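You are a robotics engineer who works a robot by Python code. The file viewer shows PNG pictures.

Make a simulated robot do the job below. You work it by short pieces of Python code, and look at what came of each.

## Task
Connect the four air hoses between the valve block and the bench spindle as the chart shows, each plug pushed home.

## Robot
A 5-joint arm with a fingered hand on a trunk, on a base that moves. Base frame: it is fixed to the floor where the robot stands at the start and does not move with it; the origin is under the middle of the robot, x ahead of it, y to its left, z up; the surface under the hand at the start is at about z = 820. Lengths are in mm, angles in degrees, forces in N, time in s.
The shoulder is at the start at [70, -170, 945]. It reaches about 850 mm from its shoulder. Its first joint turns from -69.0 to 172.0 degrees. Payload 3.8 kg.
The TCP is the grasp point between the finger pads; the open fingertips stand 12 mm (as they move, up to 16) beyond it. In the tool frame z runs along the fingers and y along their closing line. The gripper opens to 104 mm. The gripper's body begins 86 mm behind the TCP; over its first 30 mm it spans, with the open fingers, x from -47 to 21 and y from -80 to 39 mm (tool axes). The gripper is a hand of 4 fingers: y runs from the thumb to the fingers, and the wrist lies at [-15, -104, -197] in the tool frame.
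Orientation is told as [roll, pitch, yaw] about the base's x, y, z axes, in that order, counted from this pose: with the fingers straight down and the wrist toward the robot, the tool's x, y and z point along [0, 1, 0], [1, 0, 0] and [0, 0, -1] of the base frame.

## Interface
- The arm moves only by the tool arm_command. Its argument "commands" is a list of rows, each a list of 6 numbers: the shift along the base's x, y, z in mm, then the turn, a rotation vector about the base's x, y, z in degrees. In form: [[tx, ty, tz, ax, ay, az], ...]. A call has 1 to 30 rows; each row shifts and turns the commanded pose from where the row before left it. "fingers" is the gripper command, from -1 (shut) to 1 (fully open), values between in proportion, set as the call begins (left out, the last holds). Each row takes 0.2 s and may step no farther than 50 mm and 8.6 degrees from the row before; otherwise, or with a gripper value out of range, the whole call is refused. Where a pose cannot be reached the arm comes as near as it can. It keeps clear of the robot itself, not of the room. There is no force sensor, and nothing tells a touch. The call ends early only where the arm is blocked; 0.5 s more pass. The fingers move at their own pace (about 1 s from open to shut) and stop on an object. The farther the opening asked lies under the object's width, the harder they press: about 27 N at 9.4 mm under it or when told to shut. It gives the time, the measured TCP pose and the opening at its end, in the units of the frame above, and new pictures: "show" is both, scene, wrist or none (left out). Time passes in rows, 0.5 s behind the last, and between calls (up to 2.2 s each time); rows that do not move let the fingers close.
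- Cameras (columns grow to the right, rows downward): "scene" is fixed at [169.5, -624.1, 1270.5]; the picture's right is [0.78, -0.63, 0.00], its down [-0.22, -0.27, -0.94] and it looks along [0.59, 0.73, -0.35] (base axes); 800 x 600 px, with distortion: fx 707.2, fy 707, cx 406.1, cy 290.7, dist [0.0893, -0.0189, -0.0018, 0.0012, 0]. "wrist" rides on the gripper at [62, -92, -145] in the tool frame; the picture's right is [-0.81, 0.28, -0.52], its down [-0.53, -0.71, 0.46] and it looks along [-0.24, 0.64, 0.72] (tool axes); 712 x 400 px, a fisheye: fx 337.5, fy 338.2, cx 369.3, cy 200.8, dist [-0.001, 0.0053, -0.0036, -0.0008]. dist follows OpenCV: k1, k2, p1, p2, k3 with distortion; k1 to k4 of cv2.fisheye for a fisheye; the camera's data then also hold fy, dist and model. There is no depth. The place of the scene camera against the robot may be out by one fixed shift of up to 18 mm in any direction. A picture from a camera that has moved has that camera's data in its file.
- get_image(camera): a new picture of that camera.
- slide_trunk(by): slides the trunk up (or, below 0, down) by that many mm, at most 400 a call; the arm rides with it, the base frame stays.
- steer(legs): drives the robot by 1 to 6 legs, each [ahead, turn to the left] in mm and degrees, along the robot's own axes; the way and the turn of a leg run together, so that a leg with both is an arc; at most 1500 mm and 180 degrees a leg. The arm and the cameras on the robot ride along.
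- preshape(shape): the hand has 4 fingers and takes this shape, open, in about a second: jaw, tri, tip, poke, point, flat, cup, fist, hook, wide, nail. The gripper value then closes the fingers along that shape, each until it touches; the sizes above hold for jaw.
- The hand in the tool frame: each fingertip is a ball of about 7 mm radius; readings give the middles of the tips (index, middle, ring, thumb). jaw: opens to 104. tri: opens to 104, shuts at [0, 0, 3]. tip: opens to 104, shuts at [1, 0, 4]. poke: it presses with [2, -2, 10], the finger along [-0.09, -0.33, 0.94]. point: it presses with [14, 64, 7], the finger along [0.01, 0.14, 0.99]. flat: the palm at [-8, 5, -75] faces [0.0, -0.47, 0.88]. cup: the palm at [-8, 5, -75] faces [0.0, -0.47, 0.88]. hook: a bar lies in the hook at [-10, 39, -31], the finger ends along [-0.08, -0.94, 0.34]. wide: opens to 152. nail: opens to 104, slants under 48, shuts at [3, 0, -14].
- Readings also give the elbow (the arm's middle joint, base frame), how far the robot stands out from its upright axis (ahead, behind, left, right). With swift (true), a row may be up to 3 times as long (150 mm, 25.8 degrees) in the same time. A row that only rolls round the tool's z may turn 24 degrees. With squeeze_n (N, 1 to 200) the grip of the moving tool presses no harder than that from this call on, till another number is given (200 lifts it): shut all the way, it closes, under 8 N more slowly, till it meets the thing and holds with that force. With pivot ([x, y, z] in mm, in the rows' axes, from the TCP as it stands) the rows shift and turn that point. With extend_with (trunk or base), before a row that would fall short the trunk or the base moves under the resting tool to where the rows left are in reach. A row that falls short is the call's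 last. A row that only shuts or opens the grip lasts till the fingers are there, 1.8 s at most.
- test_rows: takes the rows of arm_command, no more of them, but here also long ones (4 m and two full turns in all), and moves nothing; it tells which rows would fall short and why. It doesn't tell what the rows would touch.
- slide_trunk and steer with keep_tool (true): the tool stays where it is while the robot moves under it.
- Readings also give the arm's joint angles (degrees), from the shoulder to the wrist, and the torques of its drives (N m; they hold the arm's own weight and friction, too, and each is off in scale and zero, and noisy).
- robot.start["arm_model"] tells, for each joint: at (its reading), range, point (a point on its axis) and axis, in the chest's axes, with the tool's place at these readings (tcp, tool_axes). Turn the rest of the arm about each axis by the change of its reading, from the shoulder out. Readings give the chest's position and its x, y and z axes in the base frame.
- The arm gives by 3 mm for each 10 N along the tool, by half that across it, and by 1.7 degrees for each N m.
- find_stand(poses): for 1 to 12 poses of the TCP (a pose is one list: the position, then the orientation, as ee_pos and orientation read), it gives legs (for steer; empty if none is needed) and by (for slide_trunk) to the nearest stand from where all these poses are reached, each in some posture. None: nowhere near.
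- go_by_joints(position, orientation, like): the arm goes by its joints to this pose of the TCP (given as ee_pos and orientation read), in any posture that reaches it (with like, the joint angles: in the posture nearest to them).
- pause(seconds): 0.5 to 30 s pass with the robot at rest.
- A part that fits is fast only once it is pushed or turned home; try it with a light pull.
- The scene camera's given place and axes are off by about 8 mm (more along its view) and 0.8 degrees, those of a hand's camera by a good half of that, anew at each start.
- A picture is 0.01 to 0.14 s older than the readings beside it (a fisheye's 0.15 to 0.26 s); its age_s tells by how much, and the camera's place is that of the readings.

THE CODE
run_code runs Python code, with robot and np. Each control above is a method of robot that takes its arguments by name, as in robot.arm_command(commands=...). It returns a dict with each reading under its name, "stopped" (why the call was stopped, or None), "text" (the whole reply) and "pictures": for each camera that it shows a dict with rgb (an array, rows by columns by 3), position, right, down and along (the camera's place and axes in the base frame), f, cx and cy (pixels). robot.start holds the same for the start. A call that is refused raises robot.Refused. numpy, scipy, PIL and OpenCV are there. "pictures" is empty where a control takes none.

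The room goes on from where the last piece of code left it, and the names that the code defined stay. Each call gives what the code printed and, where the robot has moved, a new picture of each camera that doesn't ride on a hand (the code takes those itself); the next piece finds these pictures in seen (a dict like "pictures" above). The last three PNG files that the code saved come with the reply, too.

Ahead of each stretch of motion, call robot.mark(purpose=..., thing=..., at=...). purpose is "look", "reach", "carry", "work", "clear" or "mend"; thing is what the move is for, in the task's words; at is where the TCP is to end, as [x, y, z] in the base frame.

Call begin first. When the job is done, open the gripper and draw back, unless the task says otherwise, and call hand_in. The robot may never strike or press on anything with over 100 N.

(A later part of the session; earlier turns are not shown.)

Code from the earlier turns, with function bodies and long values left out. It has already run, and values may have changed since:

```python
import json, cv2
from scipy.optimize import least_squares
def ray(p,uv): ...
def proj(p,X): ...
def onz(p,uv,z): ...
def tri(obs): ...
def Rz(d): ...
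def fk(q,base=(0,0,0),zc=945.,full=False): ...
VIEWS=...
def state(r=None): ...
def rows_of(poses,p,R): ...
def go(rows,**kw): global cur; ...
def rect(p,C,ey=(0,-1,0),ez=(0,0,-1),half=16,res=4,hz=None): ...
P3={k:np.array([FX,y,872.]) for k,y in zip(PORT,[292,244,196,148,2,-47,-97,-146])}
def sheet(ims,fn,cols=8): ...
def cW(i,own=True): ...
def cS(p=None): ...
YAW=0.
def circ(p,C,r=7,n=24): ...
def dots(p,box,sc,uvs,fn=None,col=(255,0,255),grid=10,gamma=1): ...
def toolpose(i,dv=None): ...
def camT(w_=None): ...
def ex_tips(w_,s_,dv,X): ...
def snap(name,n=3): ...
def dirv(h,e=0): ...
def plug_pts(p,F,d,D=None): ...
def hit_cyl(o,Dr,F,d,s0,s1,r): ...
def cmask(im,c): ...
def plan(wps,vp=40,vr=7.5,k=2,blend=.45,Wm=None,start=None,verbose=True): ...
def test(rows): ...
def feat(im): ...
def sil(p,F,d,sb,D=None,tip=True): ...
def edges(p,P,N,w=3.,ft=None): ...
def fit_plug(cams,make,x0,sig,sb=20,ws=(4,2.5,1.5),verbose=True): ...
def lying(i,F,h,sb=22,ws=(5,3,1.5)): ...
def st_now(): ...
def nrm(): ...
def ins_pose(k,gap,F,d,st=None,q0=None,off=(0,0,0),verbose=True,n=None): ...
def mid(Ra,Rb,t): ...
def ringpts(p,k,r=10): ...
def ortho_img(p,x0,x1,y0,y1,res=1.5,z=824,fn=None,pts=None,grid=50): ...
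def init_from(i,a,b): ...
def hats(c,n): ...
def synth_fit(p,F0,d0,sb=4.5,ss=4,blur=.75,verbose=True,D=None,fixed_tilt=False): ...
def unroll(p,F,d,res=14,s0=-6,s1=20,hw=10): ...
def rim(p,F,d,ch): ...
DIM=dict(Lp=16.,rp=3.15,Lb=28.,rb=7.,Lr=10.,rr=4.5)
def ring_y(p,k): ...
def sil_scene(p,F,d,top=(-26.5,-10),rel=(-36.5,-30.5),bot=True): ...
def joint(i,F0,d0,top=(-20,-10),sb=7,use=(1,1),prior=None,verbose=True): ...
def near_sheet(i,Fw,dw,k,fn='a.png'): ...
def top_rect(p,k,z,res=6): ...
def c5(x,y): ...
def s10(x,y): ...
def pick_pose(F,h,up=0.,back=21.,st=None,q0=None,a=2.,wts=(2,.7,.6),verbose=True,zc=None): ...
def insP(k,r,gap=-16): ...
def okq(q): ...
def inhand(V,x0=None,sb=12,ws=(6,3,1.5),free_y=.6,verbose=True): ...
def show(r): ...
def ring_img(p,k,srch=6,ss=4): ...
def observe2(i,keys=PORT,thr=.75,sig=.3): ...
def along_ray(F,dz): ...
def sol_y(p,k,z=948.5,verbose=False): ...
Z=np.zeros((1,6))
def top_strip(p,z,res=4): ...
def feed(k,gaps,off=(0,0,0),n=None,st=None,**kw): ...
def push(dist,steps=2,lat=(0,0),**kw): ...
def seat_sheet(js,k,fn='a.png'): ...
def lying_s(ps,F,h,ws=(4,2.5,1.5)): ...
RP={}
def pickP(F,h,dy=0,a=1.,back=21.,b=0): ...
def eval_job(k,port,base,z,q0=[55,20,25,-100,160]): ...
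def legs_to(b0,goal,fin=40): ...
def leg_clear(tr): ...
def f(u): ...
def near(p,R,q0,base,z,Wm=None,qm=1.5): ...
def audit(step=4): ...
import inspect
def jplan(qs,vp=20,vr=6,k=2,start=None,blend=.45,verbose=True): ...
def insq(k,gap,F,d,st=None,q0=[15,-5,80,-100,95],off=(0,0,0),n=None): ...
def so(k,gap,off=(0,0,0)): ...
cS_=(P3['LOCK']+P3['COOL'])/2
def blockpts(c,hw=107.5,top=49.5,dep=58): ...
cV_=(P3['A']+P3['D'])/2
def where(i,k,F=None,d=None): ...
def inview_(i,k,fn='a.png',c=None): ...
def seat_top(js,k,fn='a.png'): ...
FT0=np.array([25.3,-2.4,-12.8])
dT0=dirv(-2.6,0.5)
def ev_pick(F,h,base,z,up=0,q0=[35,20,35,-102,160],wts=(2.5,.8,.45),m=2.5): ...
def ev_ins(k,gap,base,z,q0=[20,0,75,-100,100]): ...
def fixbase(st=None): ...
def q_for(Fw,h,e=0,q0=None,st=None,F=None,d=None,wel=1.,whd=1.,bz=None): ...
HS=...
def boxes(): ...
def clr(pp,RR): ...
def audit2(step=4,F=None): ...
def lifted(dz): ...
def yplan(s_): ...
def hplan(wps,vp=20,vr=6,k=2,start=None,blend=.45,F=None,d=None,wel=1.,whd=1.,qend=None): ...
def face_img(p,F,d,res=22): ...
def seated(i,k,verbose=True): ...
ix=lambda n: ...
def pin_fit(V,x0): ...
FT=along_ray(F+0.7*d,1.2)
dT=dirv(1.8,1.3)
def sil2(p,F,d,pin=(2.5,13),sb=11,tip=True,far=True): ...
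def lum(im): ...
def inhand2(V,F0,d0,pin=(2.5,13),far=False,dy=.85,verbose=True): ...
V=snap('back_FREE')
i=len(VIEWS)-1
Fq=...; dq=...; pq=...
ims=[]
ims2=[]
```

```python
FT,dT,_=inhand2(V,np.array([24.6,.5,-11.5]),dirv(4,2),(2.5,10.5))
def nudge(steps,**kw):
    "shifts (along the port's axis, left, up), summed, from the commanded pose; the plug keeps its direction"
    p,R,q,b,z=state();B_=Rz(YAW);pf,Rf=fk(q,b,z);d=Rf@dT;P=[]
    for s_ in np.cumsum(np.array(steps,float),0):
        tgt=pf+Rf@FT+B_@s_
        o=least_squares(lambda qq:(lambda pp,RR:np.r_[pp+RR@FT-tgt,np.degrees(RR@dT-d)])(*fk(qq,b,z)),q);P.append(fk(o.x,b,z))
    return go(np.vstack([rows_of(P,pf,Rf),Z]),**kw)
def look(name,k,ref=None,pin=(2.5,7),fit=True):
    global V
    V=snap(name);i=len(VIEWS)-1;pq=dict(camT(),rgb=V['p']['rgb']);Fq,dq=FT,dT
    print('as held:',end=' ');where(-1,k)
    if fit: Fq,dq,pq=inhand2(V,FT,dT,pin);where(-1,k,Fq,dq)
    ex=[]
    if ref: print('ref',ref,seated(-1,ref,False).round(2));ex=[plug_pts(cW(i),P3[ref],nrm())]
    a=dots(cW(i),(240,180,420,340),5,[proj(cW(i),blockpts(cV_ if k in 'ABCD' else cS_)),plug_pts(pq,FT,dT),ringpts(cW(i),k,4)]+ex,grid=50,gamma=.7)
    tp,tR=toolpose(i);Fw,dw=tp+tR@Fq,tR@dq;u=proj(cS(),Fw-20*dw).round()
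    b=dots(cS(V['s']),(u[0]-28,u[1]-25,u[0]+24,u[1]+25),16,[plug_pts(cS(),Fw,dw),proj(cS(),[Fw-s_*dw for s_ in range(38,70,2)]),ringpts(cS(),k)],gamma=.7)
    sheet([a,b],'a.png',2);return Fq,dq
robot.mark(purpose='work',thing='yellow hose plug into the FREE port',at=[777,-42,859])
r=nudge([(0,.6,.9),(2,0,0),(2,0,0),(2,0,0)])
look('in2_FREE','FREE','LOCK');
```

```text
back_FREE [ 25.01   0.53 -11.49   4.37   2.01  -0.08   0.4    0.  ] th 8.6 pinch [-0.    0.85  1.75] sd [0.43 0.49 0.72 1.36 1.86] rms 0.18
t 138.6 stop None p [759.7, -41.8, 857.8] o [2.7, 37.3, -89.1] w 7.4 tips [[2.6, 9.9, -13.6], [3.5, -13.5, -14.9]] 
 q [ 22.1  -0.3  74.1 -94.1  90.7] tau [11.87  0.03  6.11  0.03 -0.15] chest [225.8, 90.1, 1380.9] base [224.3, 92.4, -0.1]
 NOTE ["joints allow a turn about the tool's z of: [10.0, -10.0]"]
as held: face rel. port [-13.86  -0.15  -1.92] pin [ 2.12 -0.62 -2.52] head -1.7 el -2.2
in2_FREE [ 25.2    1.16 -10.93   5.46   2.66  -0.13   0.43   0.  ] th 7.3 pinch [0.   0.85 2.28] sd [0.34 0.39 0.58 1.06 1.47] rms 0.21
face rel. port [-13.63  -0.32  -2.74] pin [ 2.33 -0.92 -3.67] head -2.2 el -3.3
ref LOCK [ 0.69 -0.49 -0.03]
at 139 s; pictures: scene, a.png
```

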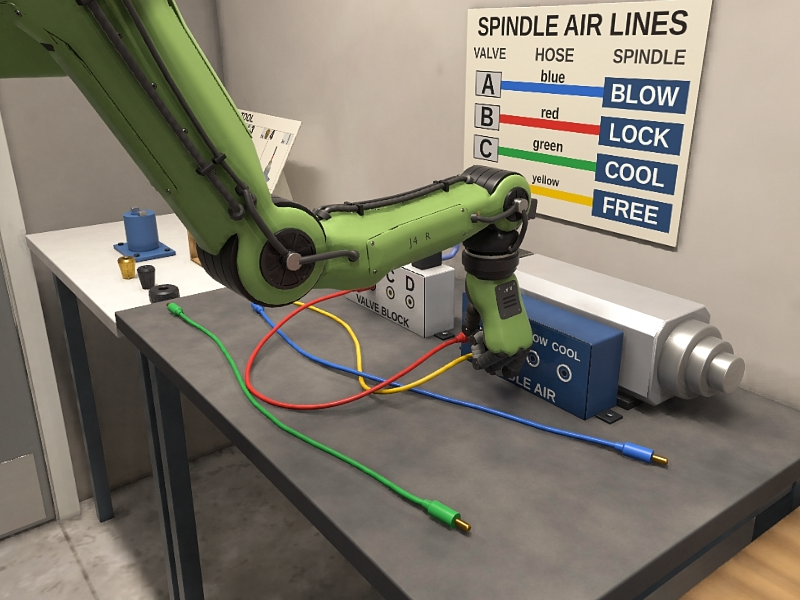

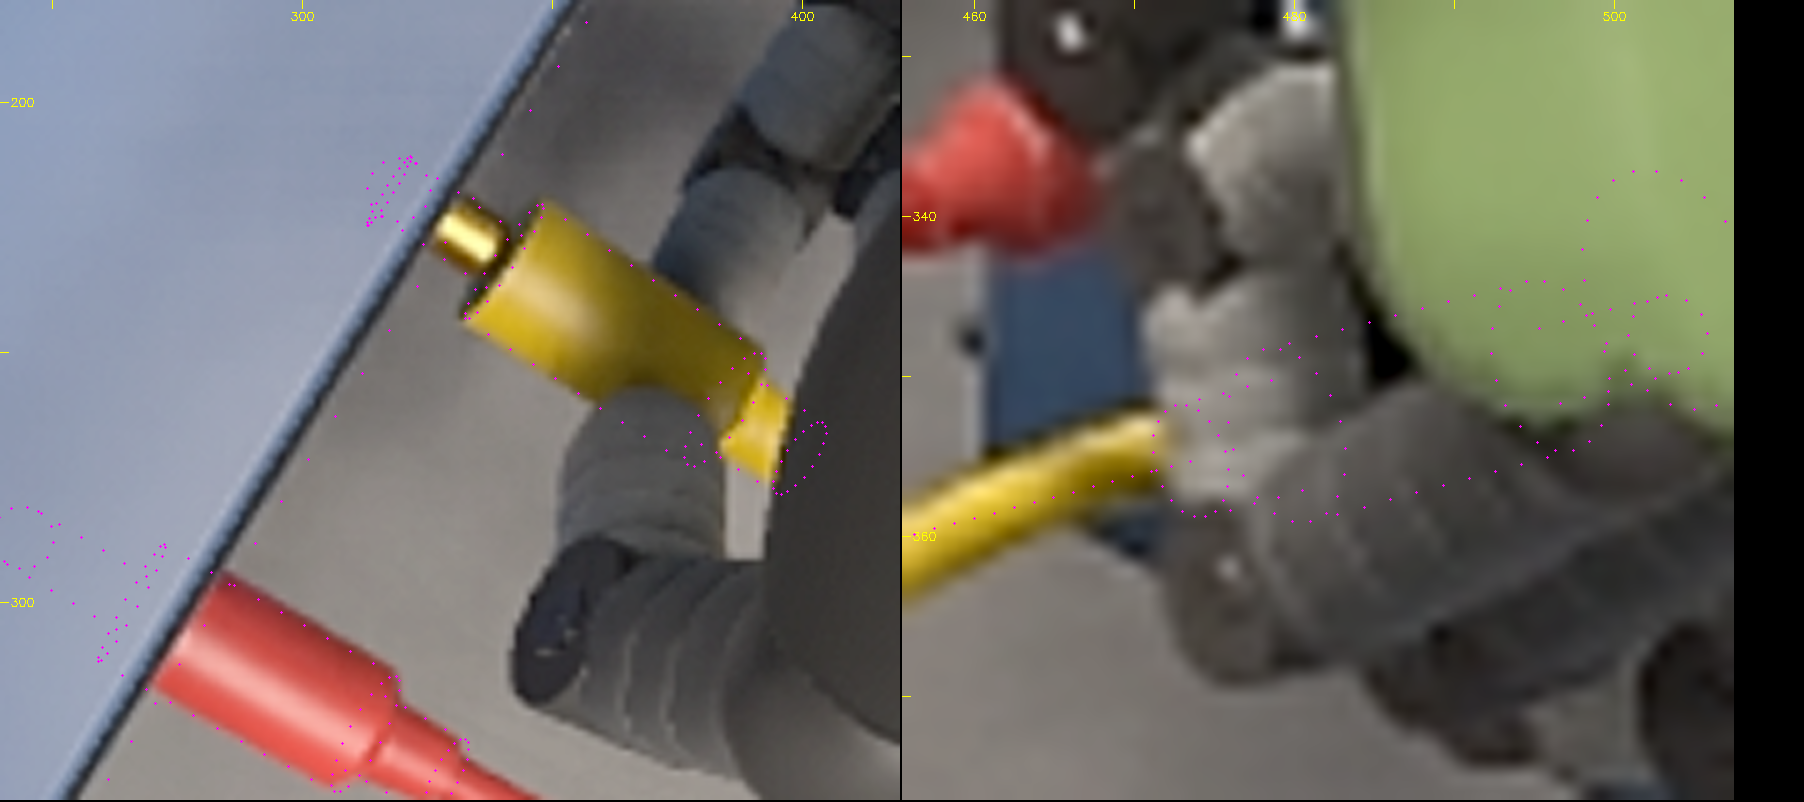

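```python
r=nudge([(2,0,0),(2,0,0),(2.5,0,0)])
look('in3_FREE','FREE','LOCK',fit=False);
```

```text
t 139.7 stop None p [766.1, -42.2, 859.6] o [2.5, 37.4, -89.2] w 7.5 tips [[2.6, 9.9, -13.6], [2.3, -12.8, -14.4]] 
 q [ 23.4  -0.3  72.1 -93.6  90.8] tau [14.15 -0.05  6.87  0.8  -0.09] chest [225.5, 89.9, 1380.8] base [224.2, 92.4, -0.1]
 NOTE ["joints allow a turn about the tool's z of: [10.0, -10.0]"]
as held: face rel. port [-7.81 -0.19 -0.76] pin [ 8.17 -0.67 -1.4 ] head -1.7 el -2.3
ref LOCK [ 0.83 -0.2  -0.18]
at 140 s; pictures: scene, a.png
```

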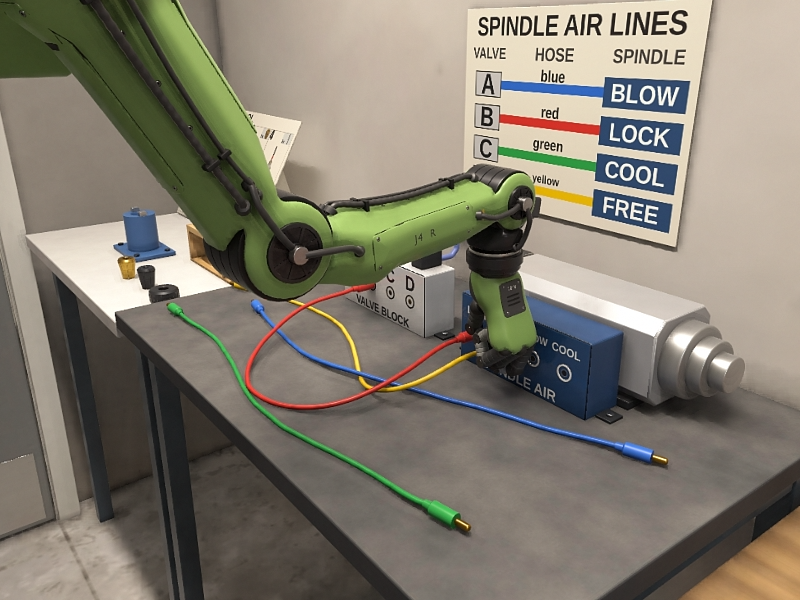

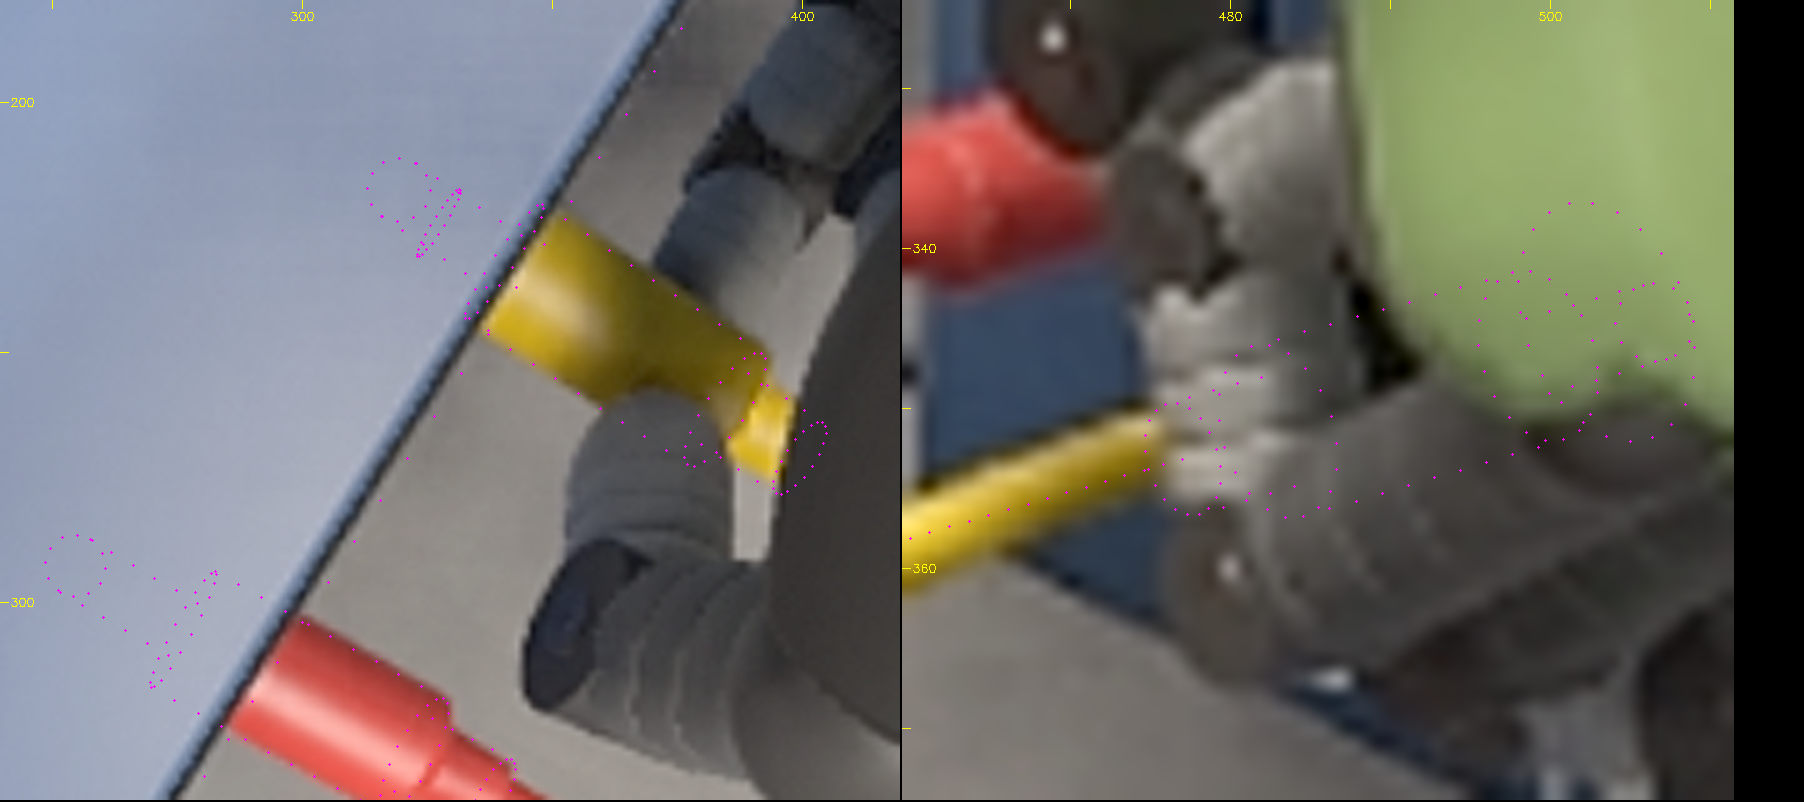

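```python
r=nudge([(3,.3,.2),(3,.3,.2),(3,.2,.2),(3,0,0),(2.5,0,0)],squeeze_n=22)
look('home_FREE','FREE','LOCK',fit=False);seat_top([-2,-1,ix('home2_LOCK')][:2],'FREE','b.png')
```

```text
t 141.2 stop None p [774.5, -40.7, 859.0] o [2.1, 37.4, -89.6] w 7.5 tips [[3.0, 10.2, -14.1], [1.7, -13.3, -16.2]] 
 q [ 25.7  -0.3  68.3 -92.3  90.9] tau [18.99 -0.5   8.79  2.81  0.04] chest [224.5, 89.3, 1380.6] base [224.2, 92.4, -0.1]
 NOTE ["joints allow a turn about the tool's z of: [10.0, -10.0]"]
as held: face rel. port [ 1.16  0.46 -2.14] pin [17.14 -0.06 -2.86] head -1.9 el -2.6
ref LOCK [ 1.08  0.35 -0.1 ]
at 142 s; pictures: scene, a.png, b.png
```

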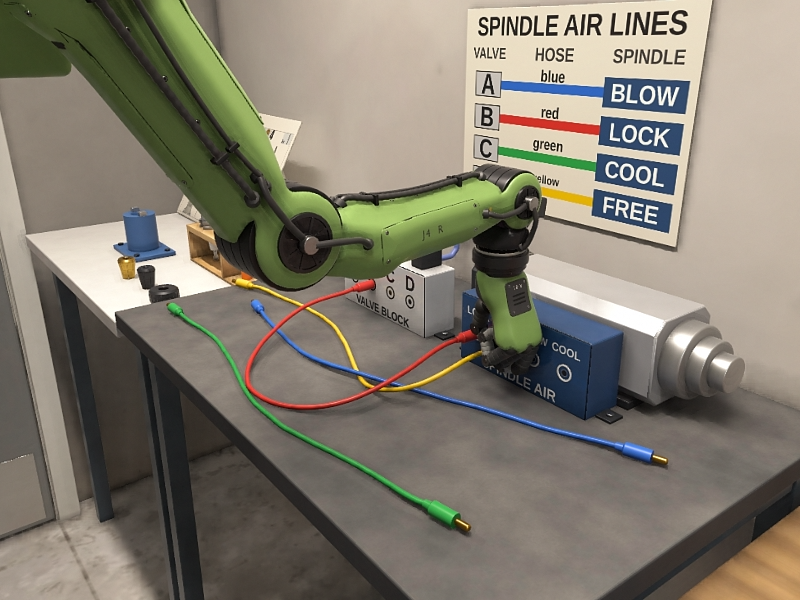

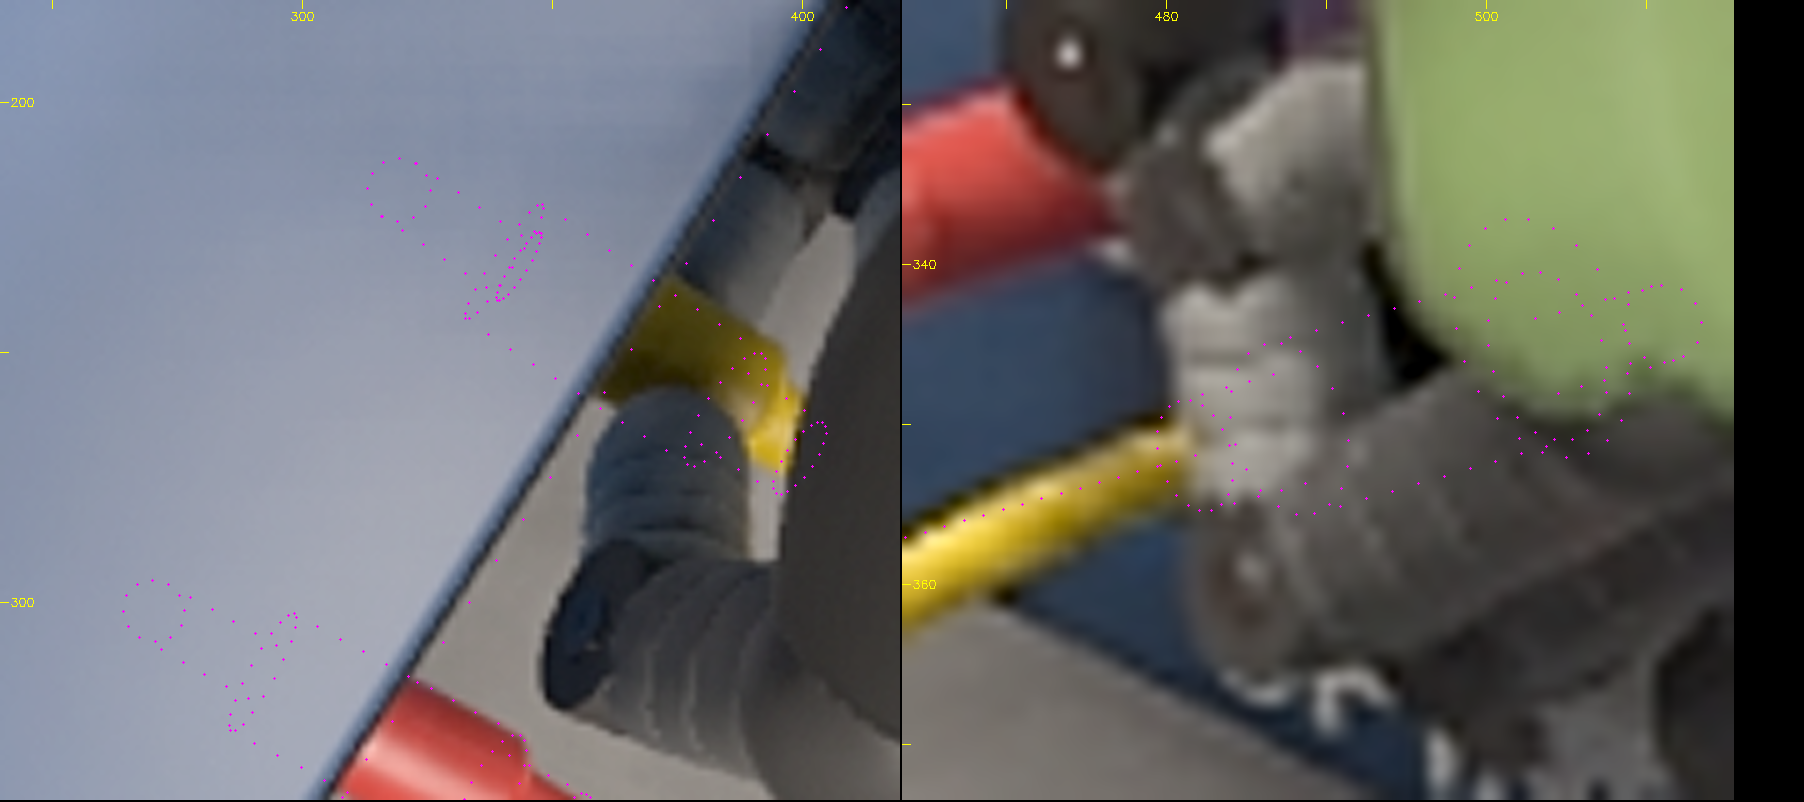

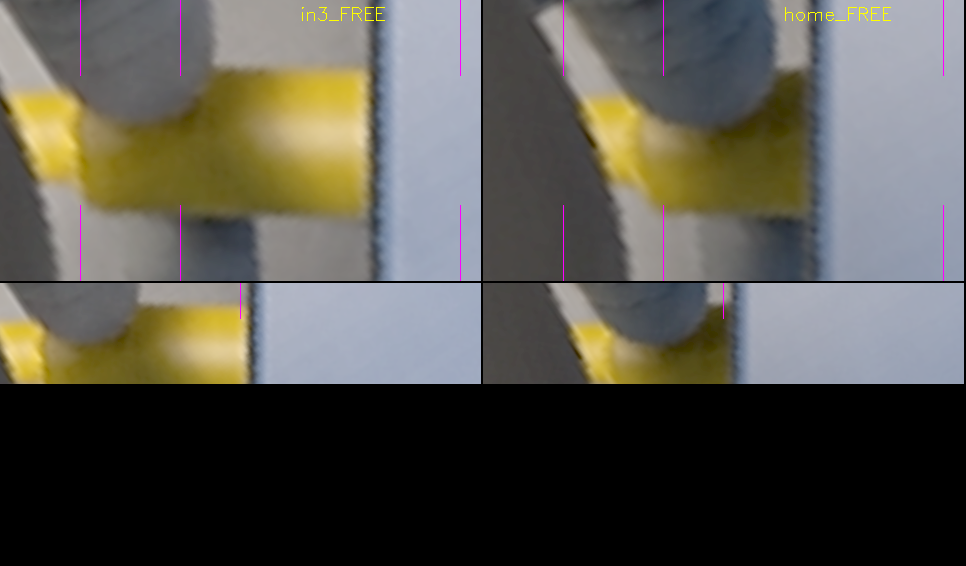

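```python
r=nudge([(3,0,0)],squeeze_n=26)
V=snap('home2_FREE');where(-1,'FREE')
def pair_top(js,k,fn='a.png',side=1):
    ims=[]
    for j in js:
        im=(255*(rect(cW(j),P3[k]-25*nrm()+25*side*Rz(YAW)[:,1],ey=nrm(),ez=-Rz(YAW)[:,1],half=18,hz=36,res=12)/255.)**.55).astype(np.uint8).copy()
        for s_ in (-28,-38): X=int((18+25+s_)*12);[cv2.line(im,(X,Y),(X,Y+8),(255,0,255),1) for Y in range(0,864,24)]
        cv2.putText(im,VIEWS[j]['name'],(200,420),0,.6,(255,255,0));ims.append(im)
    sheet(ims,fn,len(js))
pair_top([-2,-1],'FREE')
```

```text
t 142.1 stop None p [775.0, -40.9, 859.3] o [2.0, 37.3, -89.7] w 7.2 tips [[4.3, 9.8, -13.6], [0.7, -13.1, -14.5]] 
 q [ 26.1  -0.3  67.6 -92.2  91. ] tau [20.7  -0.85 10.2   3.55  0.18] chest [222.6, 88.3, 1379.5] base [224.2, 92.4, -0.1]
 NOTE ["joints allow a turn about the tool's z of: [10.0, -10.0]"]
face rel. port [ 2.26  0.56 -1.89] pin [18.23  0.02 -2.64] head -1.9 el -2.7
at 142 s; pictures: scene, a.png
```

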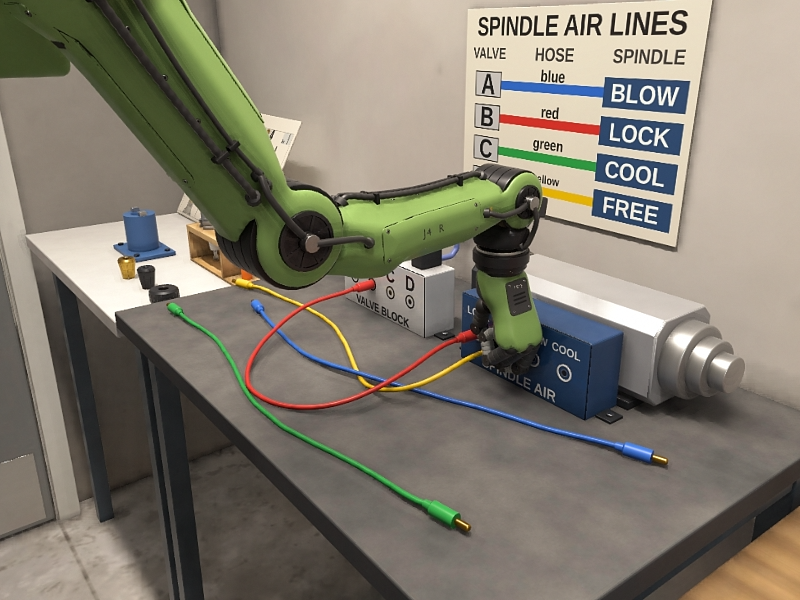

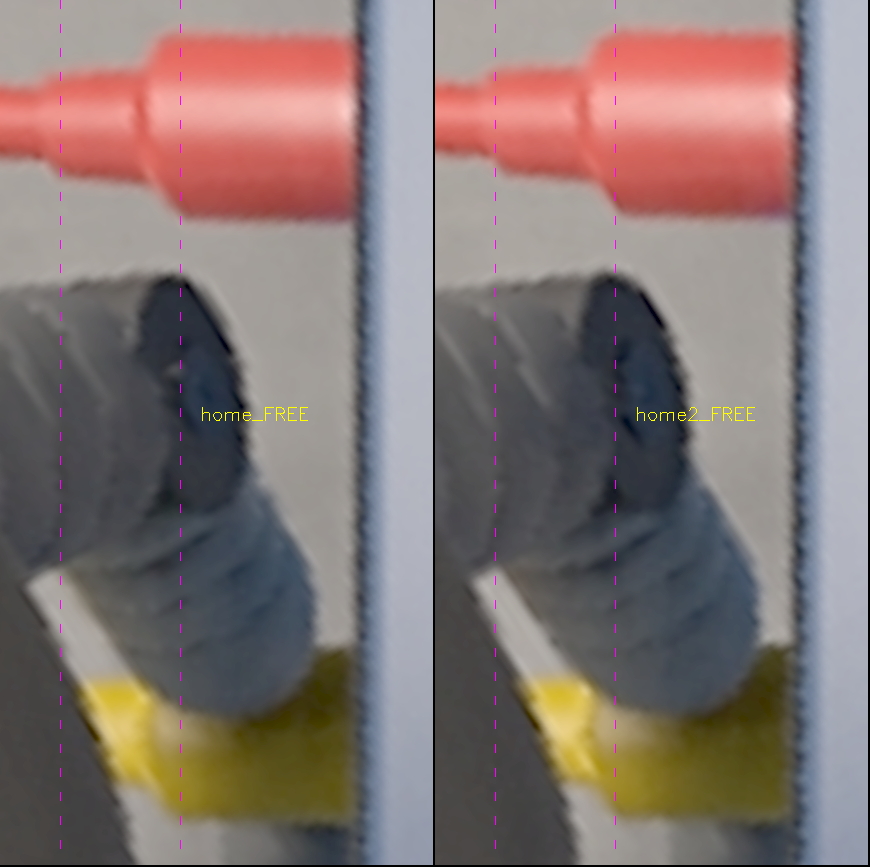

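```python
r=nudge([(-6,0,0),(-6,0,0),(-5.5,0,0)],squeeze_n=14)
V=snap('pull_FREE');where(-1,'FREE');pair_top([-2,-1],'FREE')
ps=cS(V['s'])
for k in 'bg':
    RP[k]=lying_s(ps,*RP[k]);print(k,RP[k])
ortho_img(ps,440,860,-380,600,1.5,fn='b.png');
```

```text
t 143.2 stop None p [769.6, -41.1, 860.5] o [2.7, 37.3, -89.0] w 7.3 tips [[7.3, 10.1, -11.9], [5.0, -14.3, -15.1]] 
 q [ 23.8  -0.3  71.7 -93.3  90.8] tau [10.9  -1.04  6.03 -1.22 -0.46] chest [227.7, 90.1, 1381.7] base [224.6, 92.4, -0.1]
 NOTE ["joints allow a turn about the tool's z of: [10.0, -10.0]"]
face rel. port [-3.63  0.53 -0.42] pin [12.35  0.06 -1.01] head -1.7 el -2.1
fit [ 782.75 -279.52  -73.35] rms px 0.51
b (array([ 782.75, -279.52,  827.3 ]), np.float64(-73.34893592146992))
fit [ 551.95 -234.32  -81.6 ] rms px 0.34
g (array([ 551.95, -234.32,  827.3 ]), np.float64(-81.6028732095886))
at 143 s; pictures: scene, a.png, b.png
```

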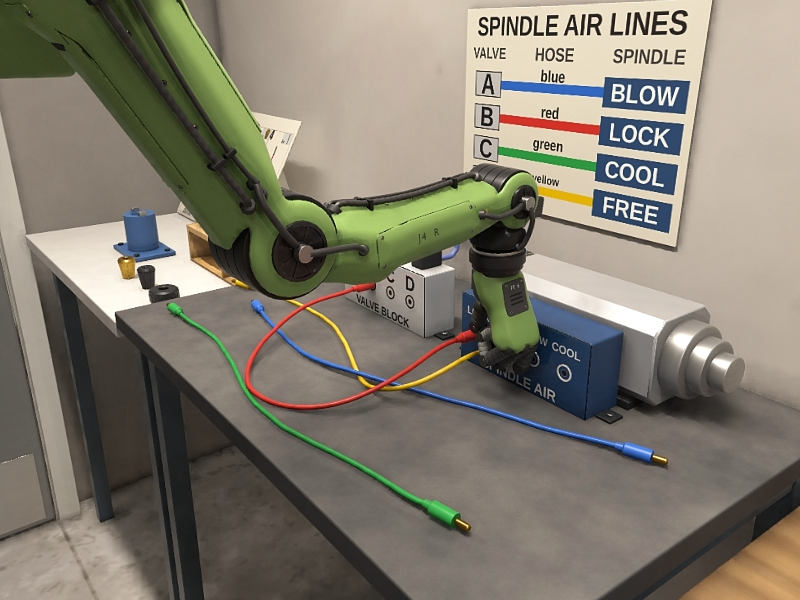

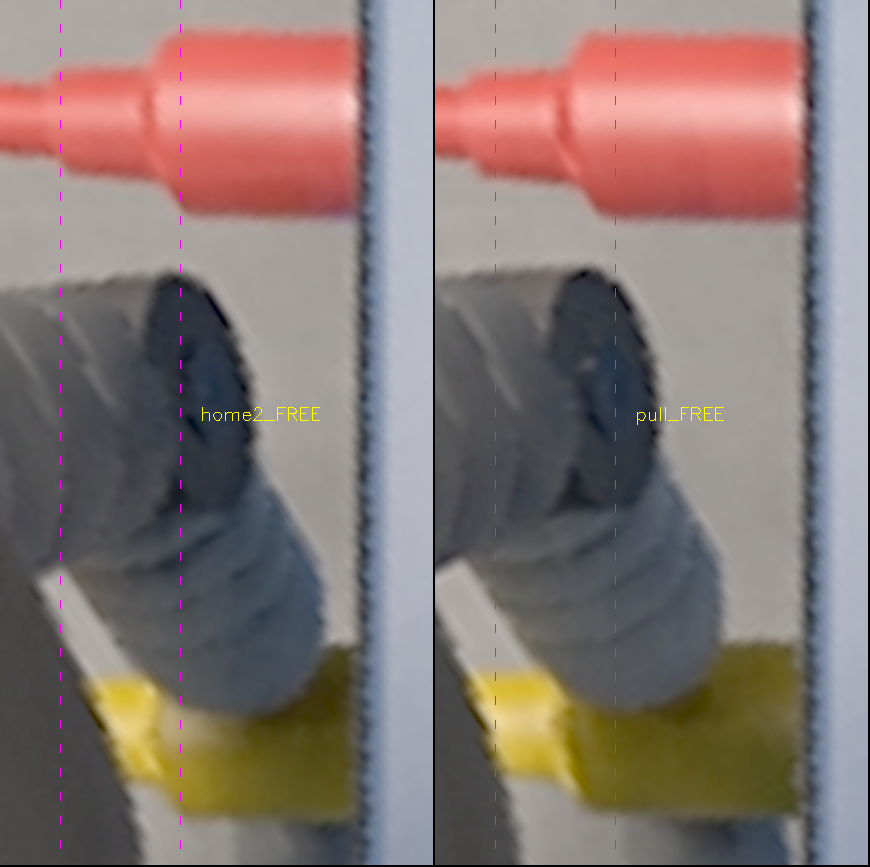

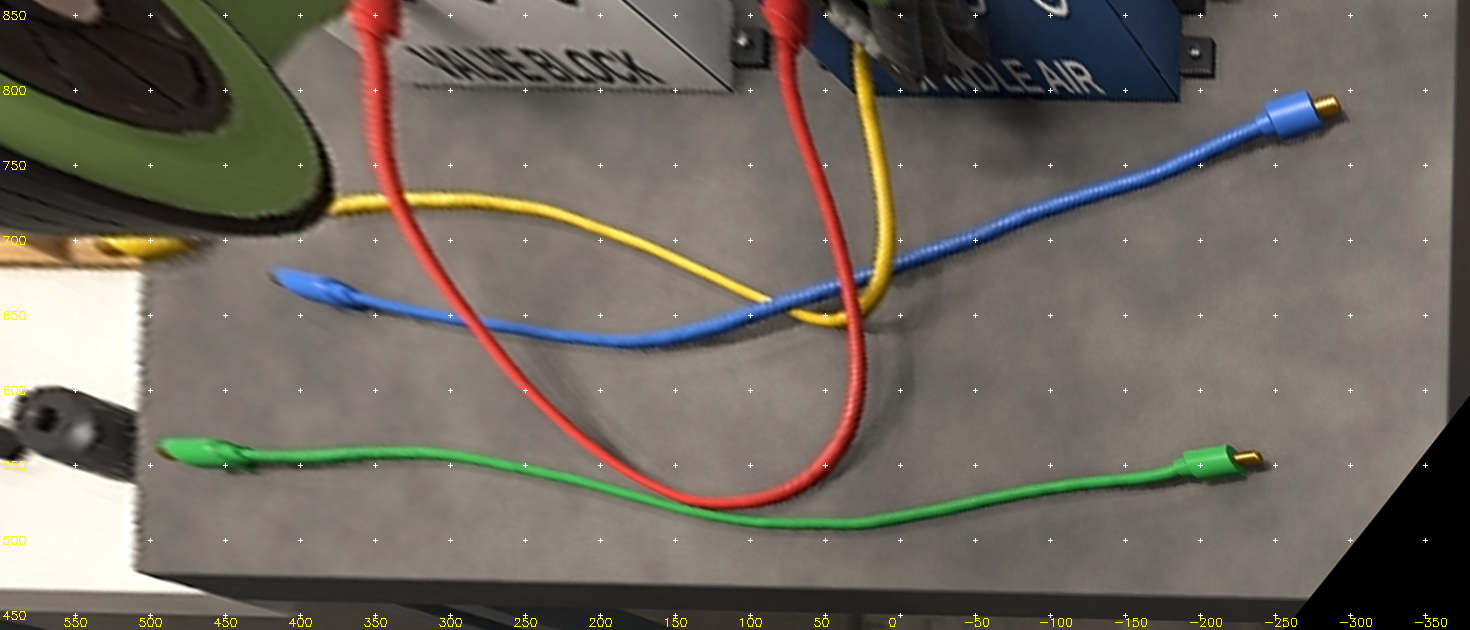

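```python
ps=cS(VIEWS[ix('home2_FREE')]['s'])
dots(ps,(205,255,305,325),12,[np.zeros((1,2))],'a.png',gamma=.8);
for uv in ((234,280),(251,285),(214,286),(260,277),(300,269)): print(uv,onz(ps,uv,827),onz(ps,uv,820))
```

```text
(234, 280) [692.63 521.71 827.  ] [701.03 540.34 820.  ]
(251, 285) [703.89 477.88 827.  ] [712.47 495.8  820.  ]
(214, 286) [651.05 514.72 827.  ] [658.77 533.24 820.  ]
(260, 277) [736.84 506.66 827.  ] [745.96 525.05 820.  ]
(300, 269) [817.43 499.87 827.  ] [827.85 518.14 820.  ]
at 143 s; pictures: a.png
```

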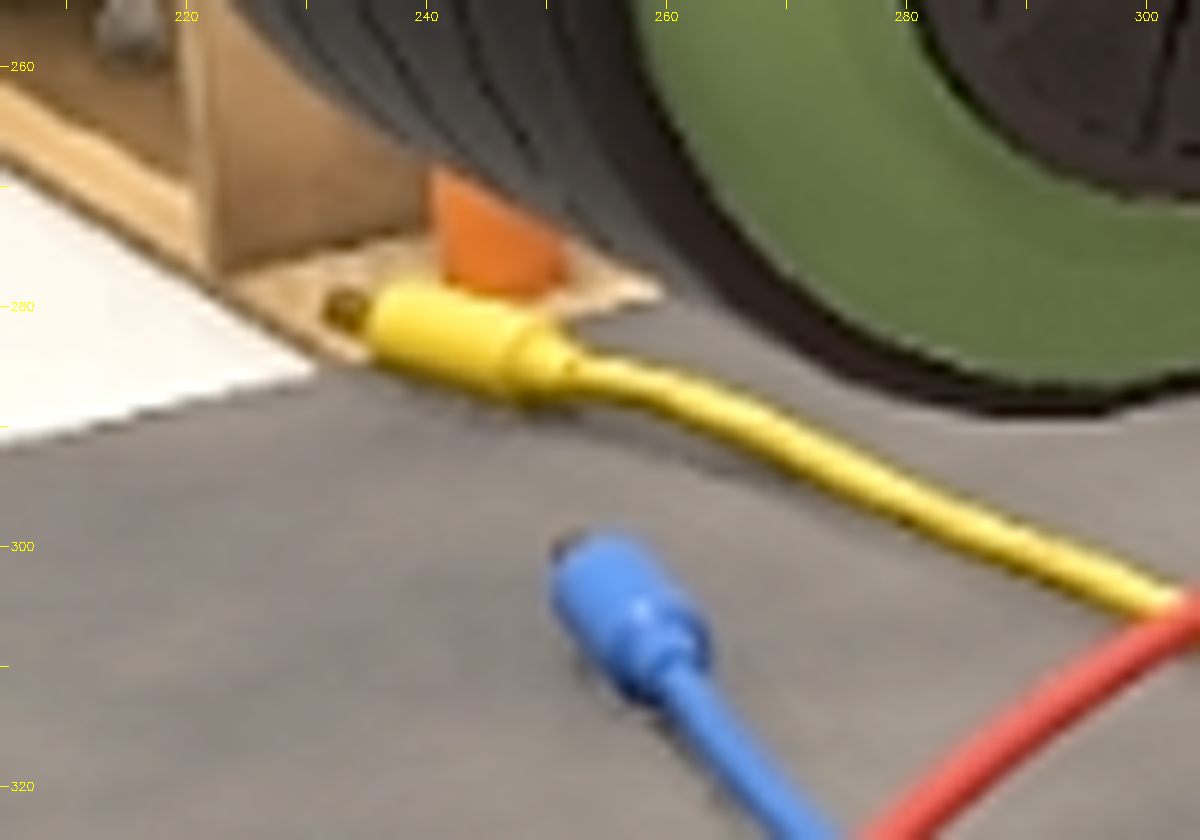

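```python
ps=cS(V['s'])
c0=onz(ps,(651,405),820);print('front bottom corner',c0,onz(ps,(622,392),820))
def onplane(p,uv,P0,n):
    d=ray(p,uv);return p['position']+d*((P0-p['position'])@n)/(d@n)
ey=Rz(YAW)[:,1]
for uv in ((651,345),(664,321),(701,308),(709,316)): print(uv,onplane(ps,uv,c0,ey))
dots(ps,(610,290,760,420),7,[np.zeros((1,2))],'a.png');
j=ix('after_LOCK');dots(cW(j),(0,220,220,400),5,[proj(cW(j),[c0,c0+[0,0,50],c0+[0,0,80]])],'b.png');
```

```text
front bottom corner [ 889.46 -209.84  820.  ] [ 890.09 -168.48  820.  ]
(651, 345) [ 874.05 -209.5   904.8 ]
(664, 321) [ 894.3  -209.95  929.94]
(701, 308) [ 970.32 -211.61  927.46]
(709, 316) [ 991.67 -212.08  911.36]
at 143 s; pictures: a.png, b.png
```

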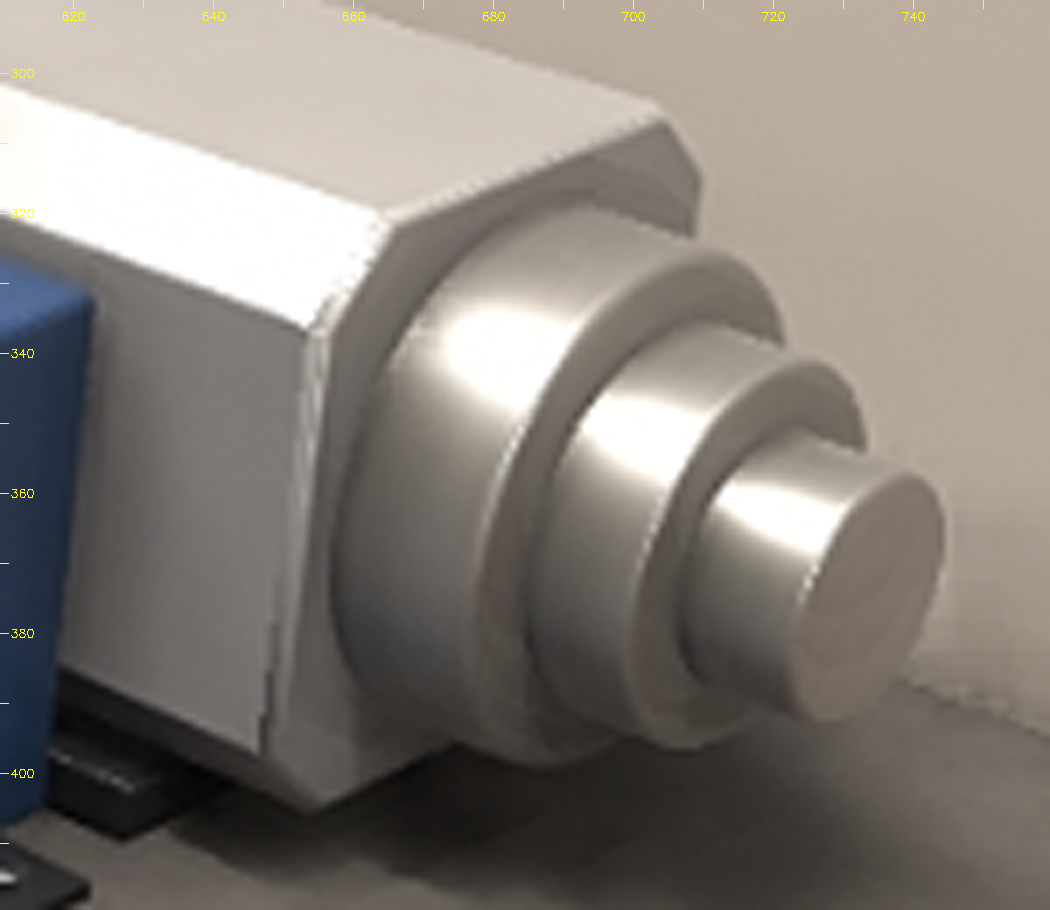

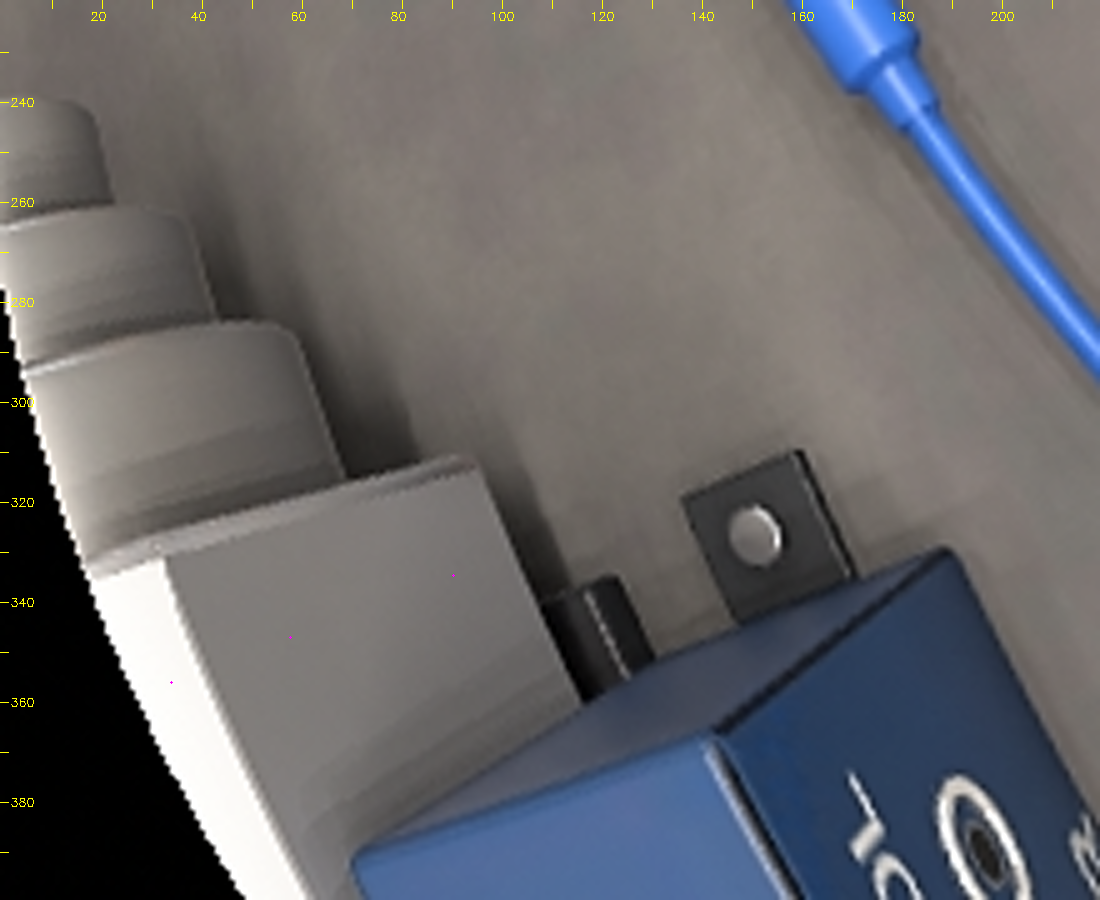

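```python
j=ix('after_LOCK')
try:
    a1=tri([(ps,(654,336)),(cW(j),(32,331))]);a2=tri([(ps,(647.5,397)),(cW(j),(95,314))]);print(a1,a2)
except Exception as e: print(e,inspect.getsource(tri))
a1=a1[0] if isinstance(a1,tuple) else a1
for uv in ((665,321),(704,306),(709,315),(654,405)): print(uv,onplane(ps,uv,a1,ey))
```

```text
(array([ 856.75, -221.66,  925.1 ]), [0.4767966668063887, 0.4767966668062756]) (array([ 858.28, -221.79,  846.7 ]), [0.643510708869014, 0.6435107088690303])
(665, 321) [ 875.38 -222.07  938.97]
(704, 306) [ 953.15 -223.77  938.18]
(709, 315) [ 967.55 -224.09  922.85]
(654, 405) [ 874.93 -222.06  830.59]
at 143 s; pictures: none, as the robot has not moved
```

```python
def boxes():
    return {'valve':(cV_,(0,-107.5,-50),(58,107.5,49.5)),'sol':(cV_,(8,-95,49),(50,95,82)),'spb':(cS_,(0,-107.5,-50),(58,107.5,49.5)),'spin':(cS_,(62,-149,-50),(174,170,55)),'spin2':(cS_,(72,-149,-50),(164,170,70)),
     'n1':(cS_,(73,-183,-30),(163,-148,60)),'n2':(cS_,(84,-211,-19),(152,-148,49)),'n3':(cS_,(98,-237,-5),(138,-148,35))}
b0=fixbase()[0];print(b0)
for h in (6,9,12,15):
  for dx in (25,40,55):
    b=(b0[0]+dx*np.cos(np.radians(h)),b0[1]+dx*np.sin(np.radians(h)),h)
    for z in (1305,1320,1335,1350):
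        a=ev_pick(*RP['b'],b,z)
        if a[0]<2.5:
            a2=ev_pick(*RP['b'],b,z,16,q0=a[2]);c=ev_ins('BLOW',40,b,z+42);c2=ev_ins('BLOW',-24,b,z+42)
            print(h,dx,z,'clear %.0f'%leg_clear([b]),'pick %.1f'%a[0],a[1].round(1),a[2].round(),clr(*fk(a[2],b,z)),'up %.1f'%a2[0],'ins %.1f %.1f roll %.0f'%(c[0],c2[0],c2[1]),c[2].round())
```

```text
(np.float64(226.5348922075695), np.float64(89.94433390983534), np.float64(-0.005729577932209639))
6 40 1305 clear -2 pick 2.4 [ 0.3 -1.7  3.9] [  44.   20.   32. -112.  154.] (8, 'spin', 11) up 7.2 ins 0.0 0.0 roll 27 [   7.   10.  102. -111.   98.]
6 55 1320 clear -17 pick 1.9 [-0.4 -1.   3. ] [  40.   20.   36. -112.  154.] (7, 'spin', 11) up 10.3 ins 0.0 0.0 roll 27 [   4.   10.  103. -109.   99.]
6 55 1335 clear -17 pick 1.9 [ 0.3 -1.3  3.1] [  42.   20.   30. -108.  154.] (8, 'spin', 11) up 2.6 ins 0.0 0.0 roll 27 [   3.   10.  100. -106.   99.]
9 25 1305 clear 28 pick 1.5 [ 0.3 -1.   2.2] [  46.   23.   28. -109.  153.] (8, 'spin', 11) up 3.7 ins 0.0 0.0 roll 25 [   7.   13.  101. -111.  101.]
9 40 1320 clear 13 pick 0.1 [-0.   0.1 -0.2] [  40.   23.   35. -111.  153.] (9, 'spin', 11) up 6.6 ins 0.0 0.0 roll 25 [   4.   13.  101. -109.  101.]
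9 40 1335 clear 13 pick 1.1 [ 0.3 -0.7  1.5] [  44.   22.   25. -104.  153.] (8, 'spin', 11) up 0.2 ins 0.0 0.0 roll 25 [   4.   12.   99. -106.  102.]
9 55 1335 clear -2 pick 1.3 [-0.2  1.  -2. ] [  35.   22.   40. -111.  152.] (10, 'spin', 11) up 9.0 ins 0.0 0.0 roll 24 [   1.   13.  101. -106.  102.]
9 55 1350 clear -2 pick 0.4 [-0.1  0.3 -0.7] [  38.   22.   32. -106.  153.] (9, 'spin', 11) up 1.3 ins 0.0 0.0 roll 25 [   1.   12.   99. -103.  102.]
12 25 1320 clear 42 pick 1.2 [-0.2  0.9 -1.7] [  41.   25.   31. -108.  152.] (9, 'spin', 11) up 3.1 ins 0.0 0.0 roll 22 [   5.   15.  100. -109.  104.]
12 25 1335 clear 42 pick 1.7 [ 0.7 -0.1 -0.5] [  45.   24.   20. -101.  152.] (10, 'spin', 11) up 1.3 ins 0.0 0.0 roll 23 [   5.   15.   97. -106.  104.]
12 40 1350 clear 27 pick 1.2 [-0.5  0.4 -0.4] [  43.   24.   20. -100.  153.] (8, 'spin', 11) up 2.8 ins 0.0 0.0 roll 22 [   2.   15.   97. -103.  105.]
15 25 1350 clear 55 pick 2.1 [ 0.   1.5 -3.7] [ 43.  26.  20. -98. 151.] (9, 'spb', 11) up 4.4 ins 0.0 0.0 roll 20 [   2.   17.   95. -104.  107.]
at 143 s; pictures: none, as the robot has not moved
```

```python
ims=[]
for n_ in ('shut_yR','after_LOCK'):
    j=ix(n_);tp,tR=toolpose(j);ps_=cS(VIEWS[j]['s']);u=proj(ps_,tp+tR@[0,-70,-115])
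    G=[tp+tR@[-15,y_,z_] for y_ in range(-140,41,20) for z_ in range(-200,-59,20)]
    box=(u[0]-80,u[1]-90,u[0]+100,u[1]+100)
    im=dots(ps_,box,5,[proj(ps_,G)]+[circ(ps_,tp+tR@s_[:3],s_[3],40) for s_ in HS[9:]],gamma=.7,grid=50)
    for y_,z_ in ((-100,-120),(-40,-120),(-100,-180),(-140,-140)):
        w_=proj(ps_,tp+tR@[-15,y_,z_]);cv2.putText(im,f'{y_},{z_}',(int((w_[0]-int(box[0]))*5)+4,int((w_[1]-int(box[1]))*5)),0,.5,(0,255,255))
    ims.append(im)
sheet(ims,'a.png',2)
```

```text
at 143 s; pictures: a.png
```

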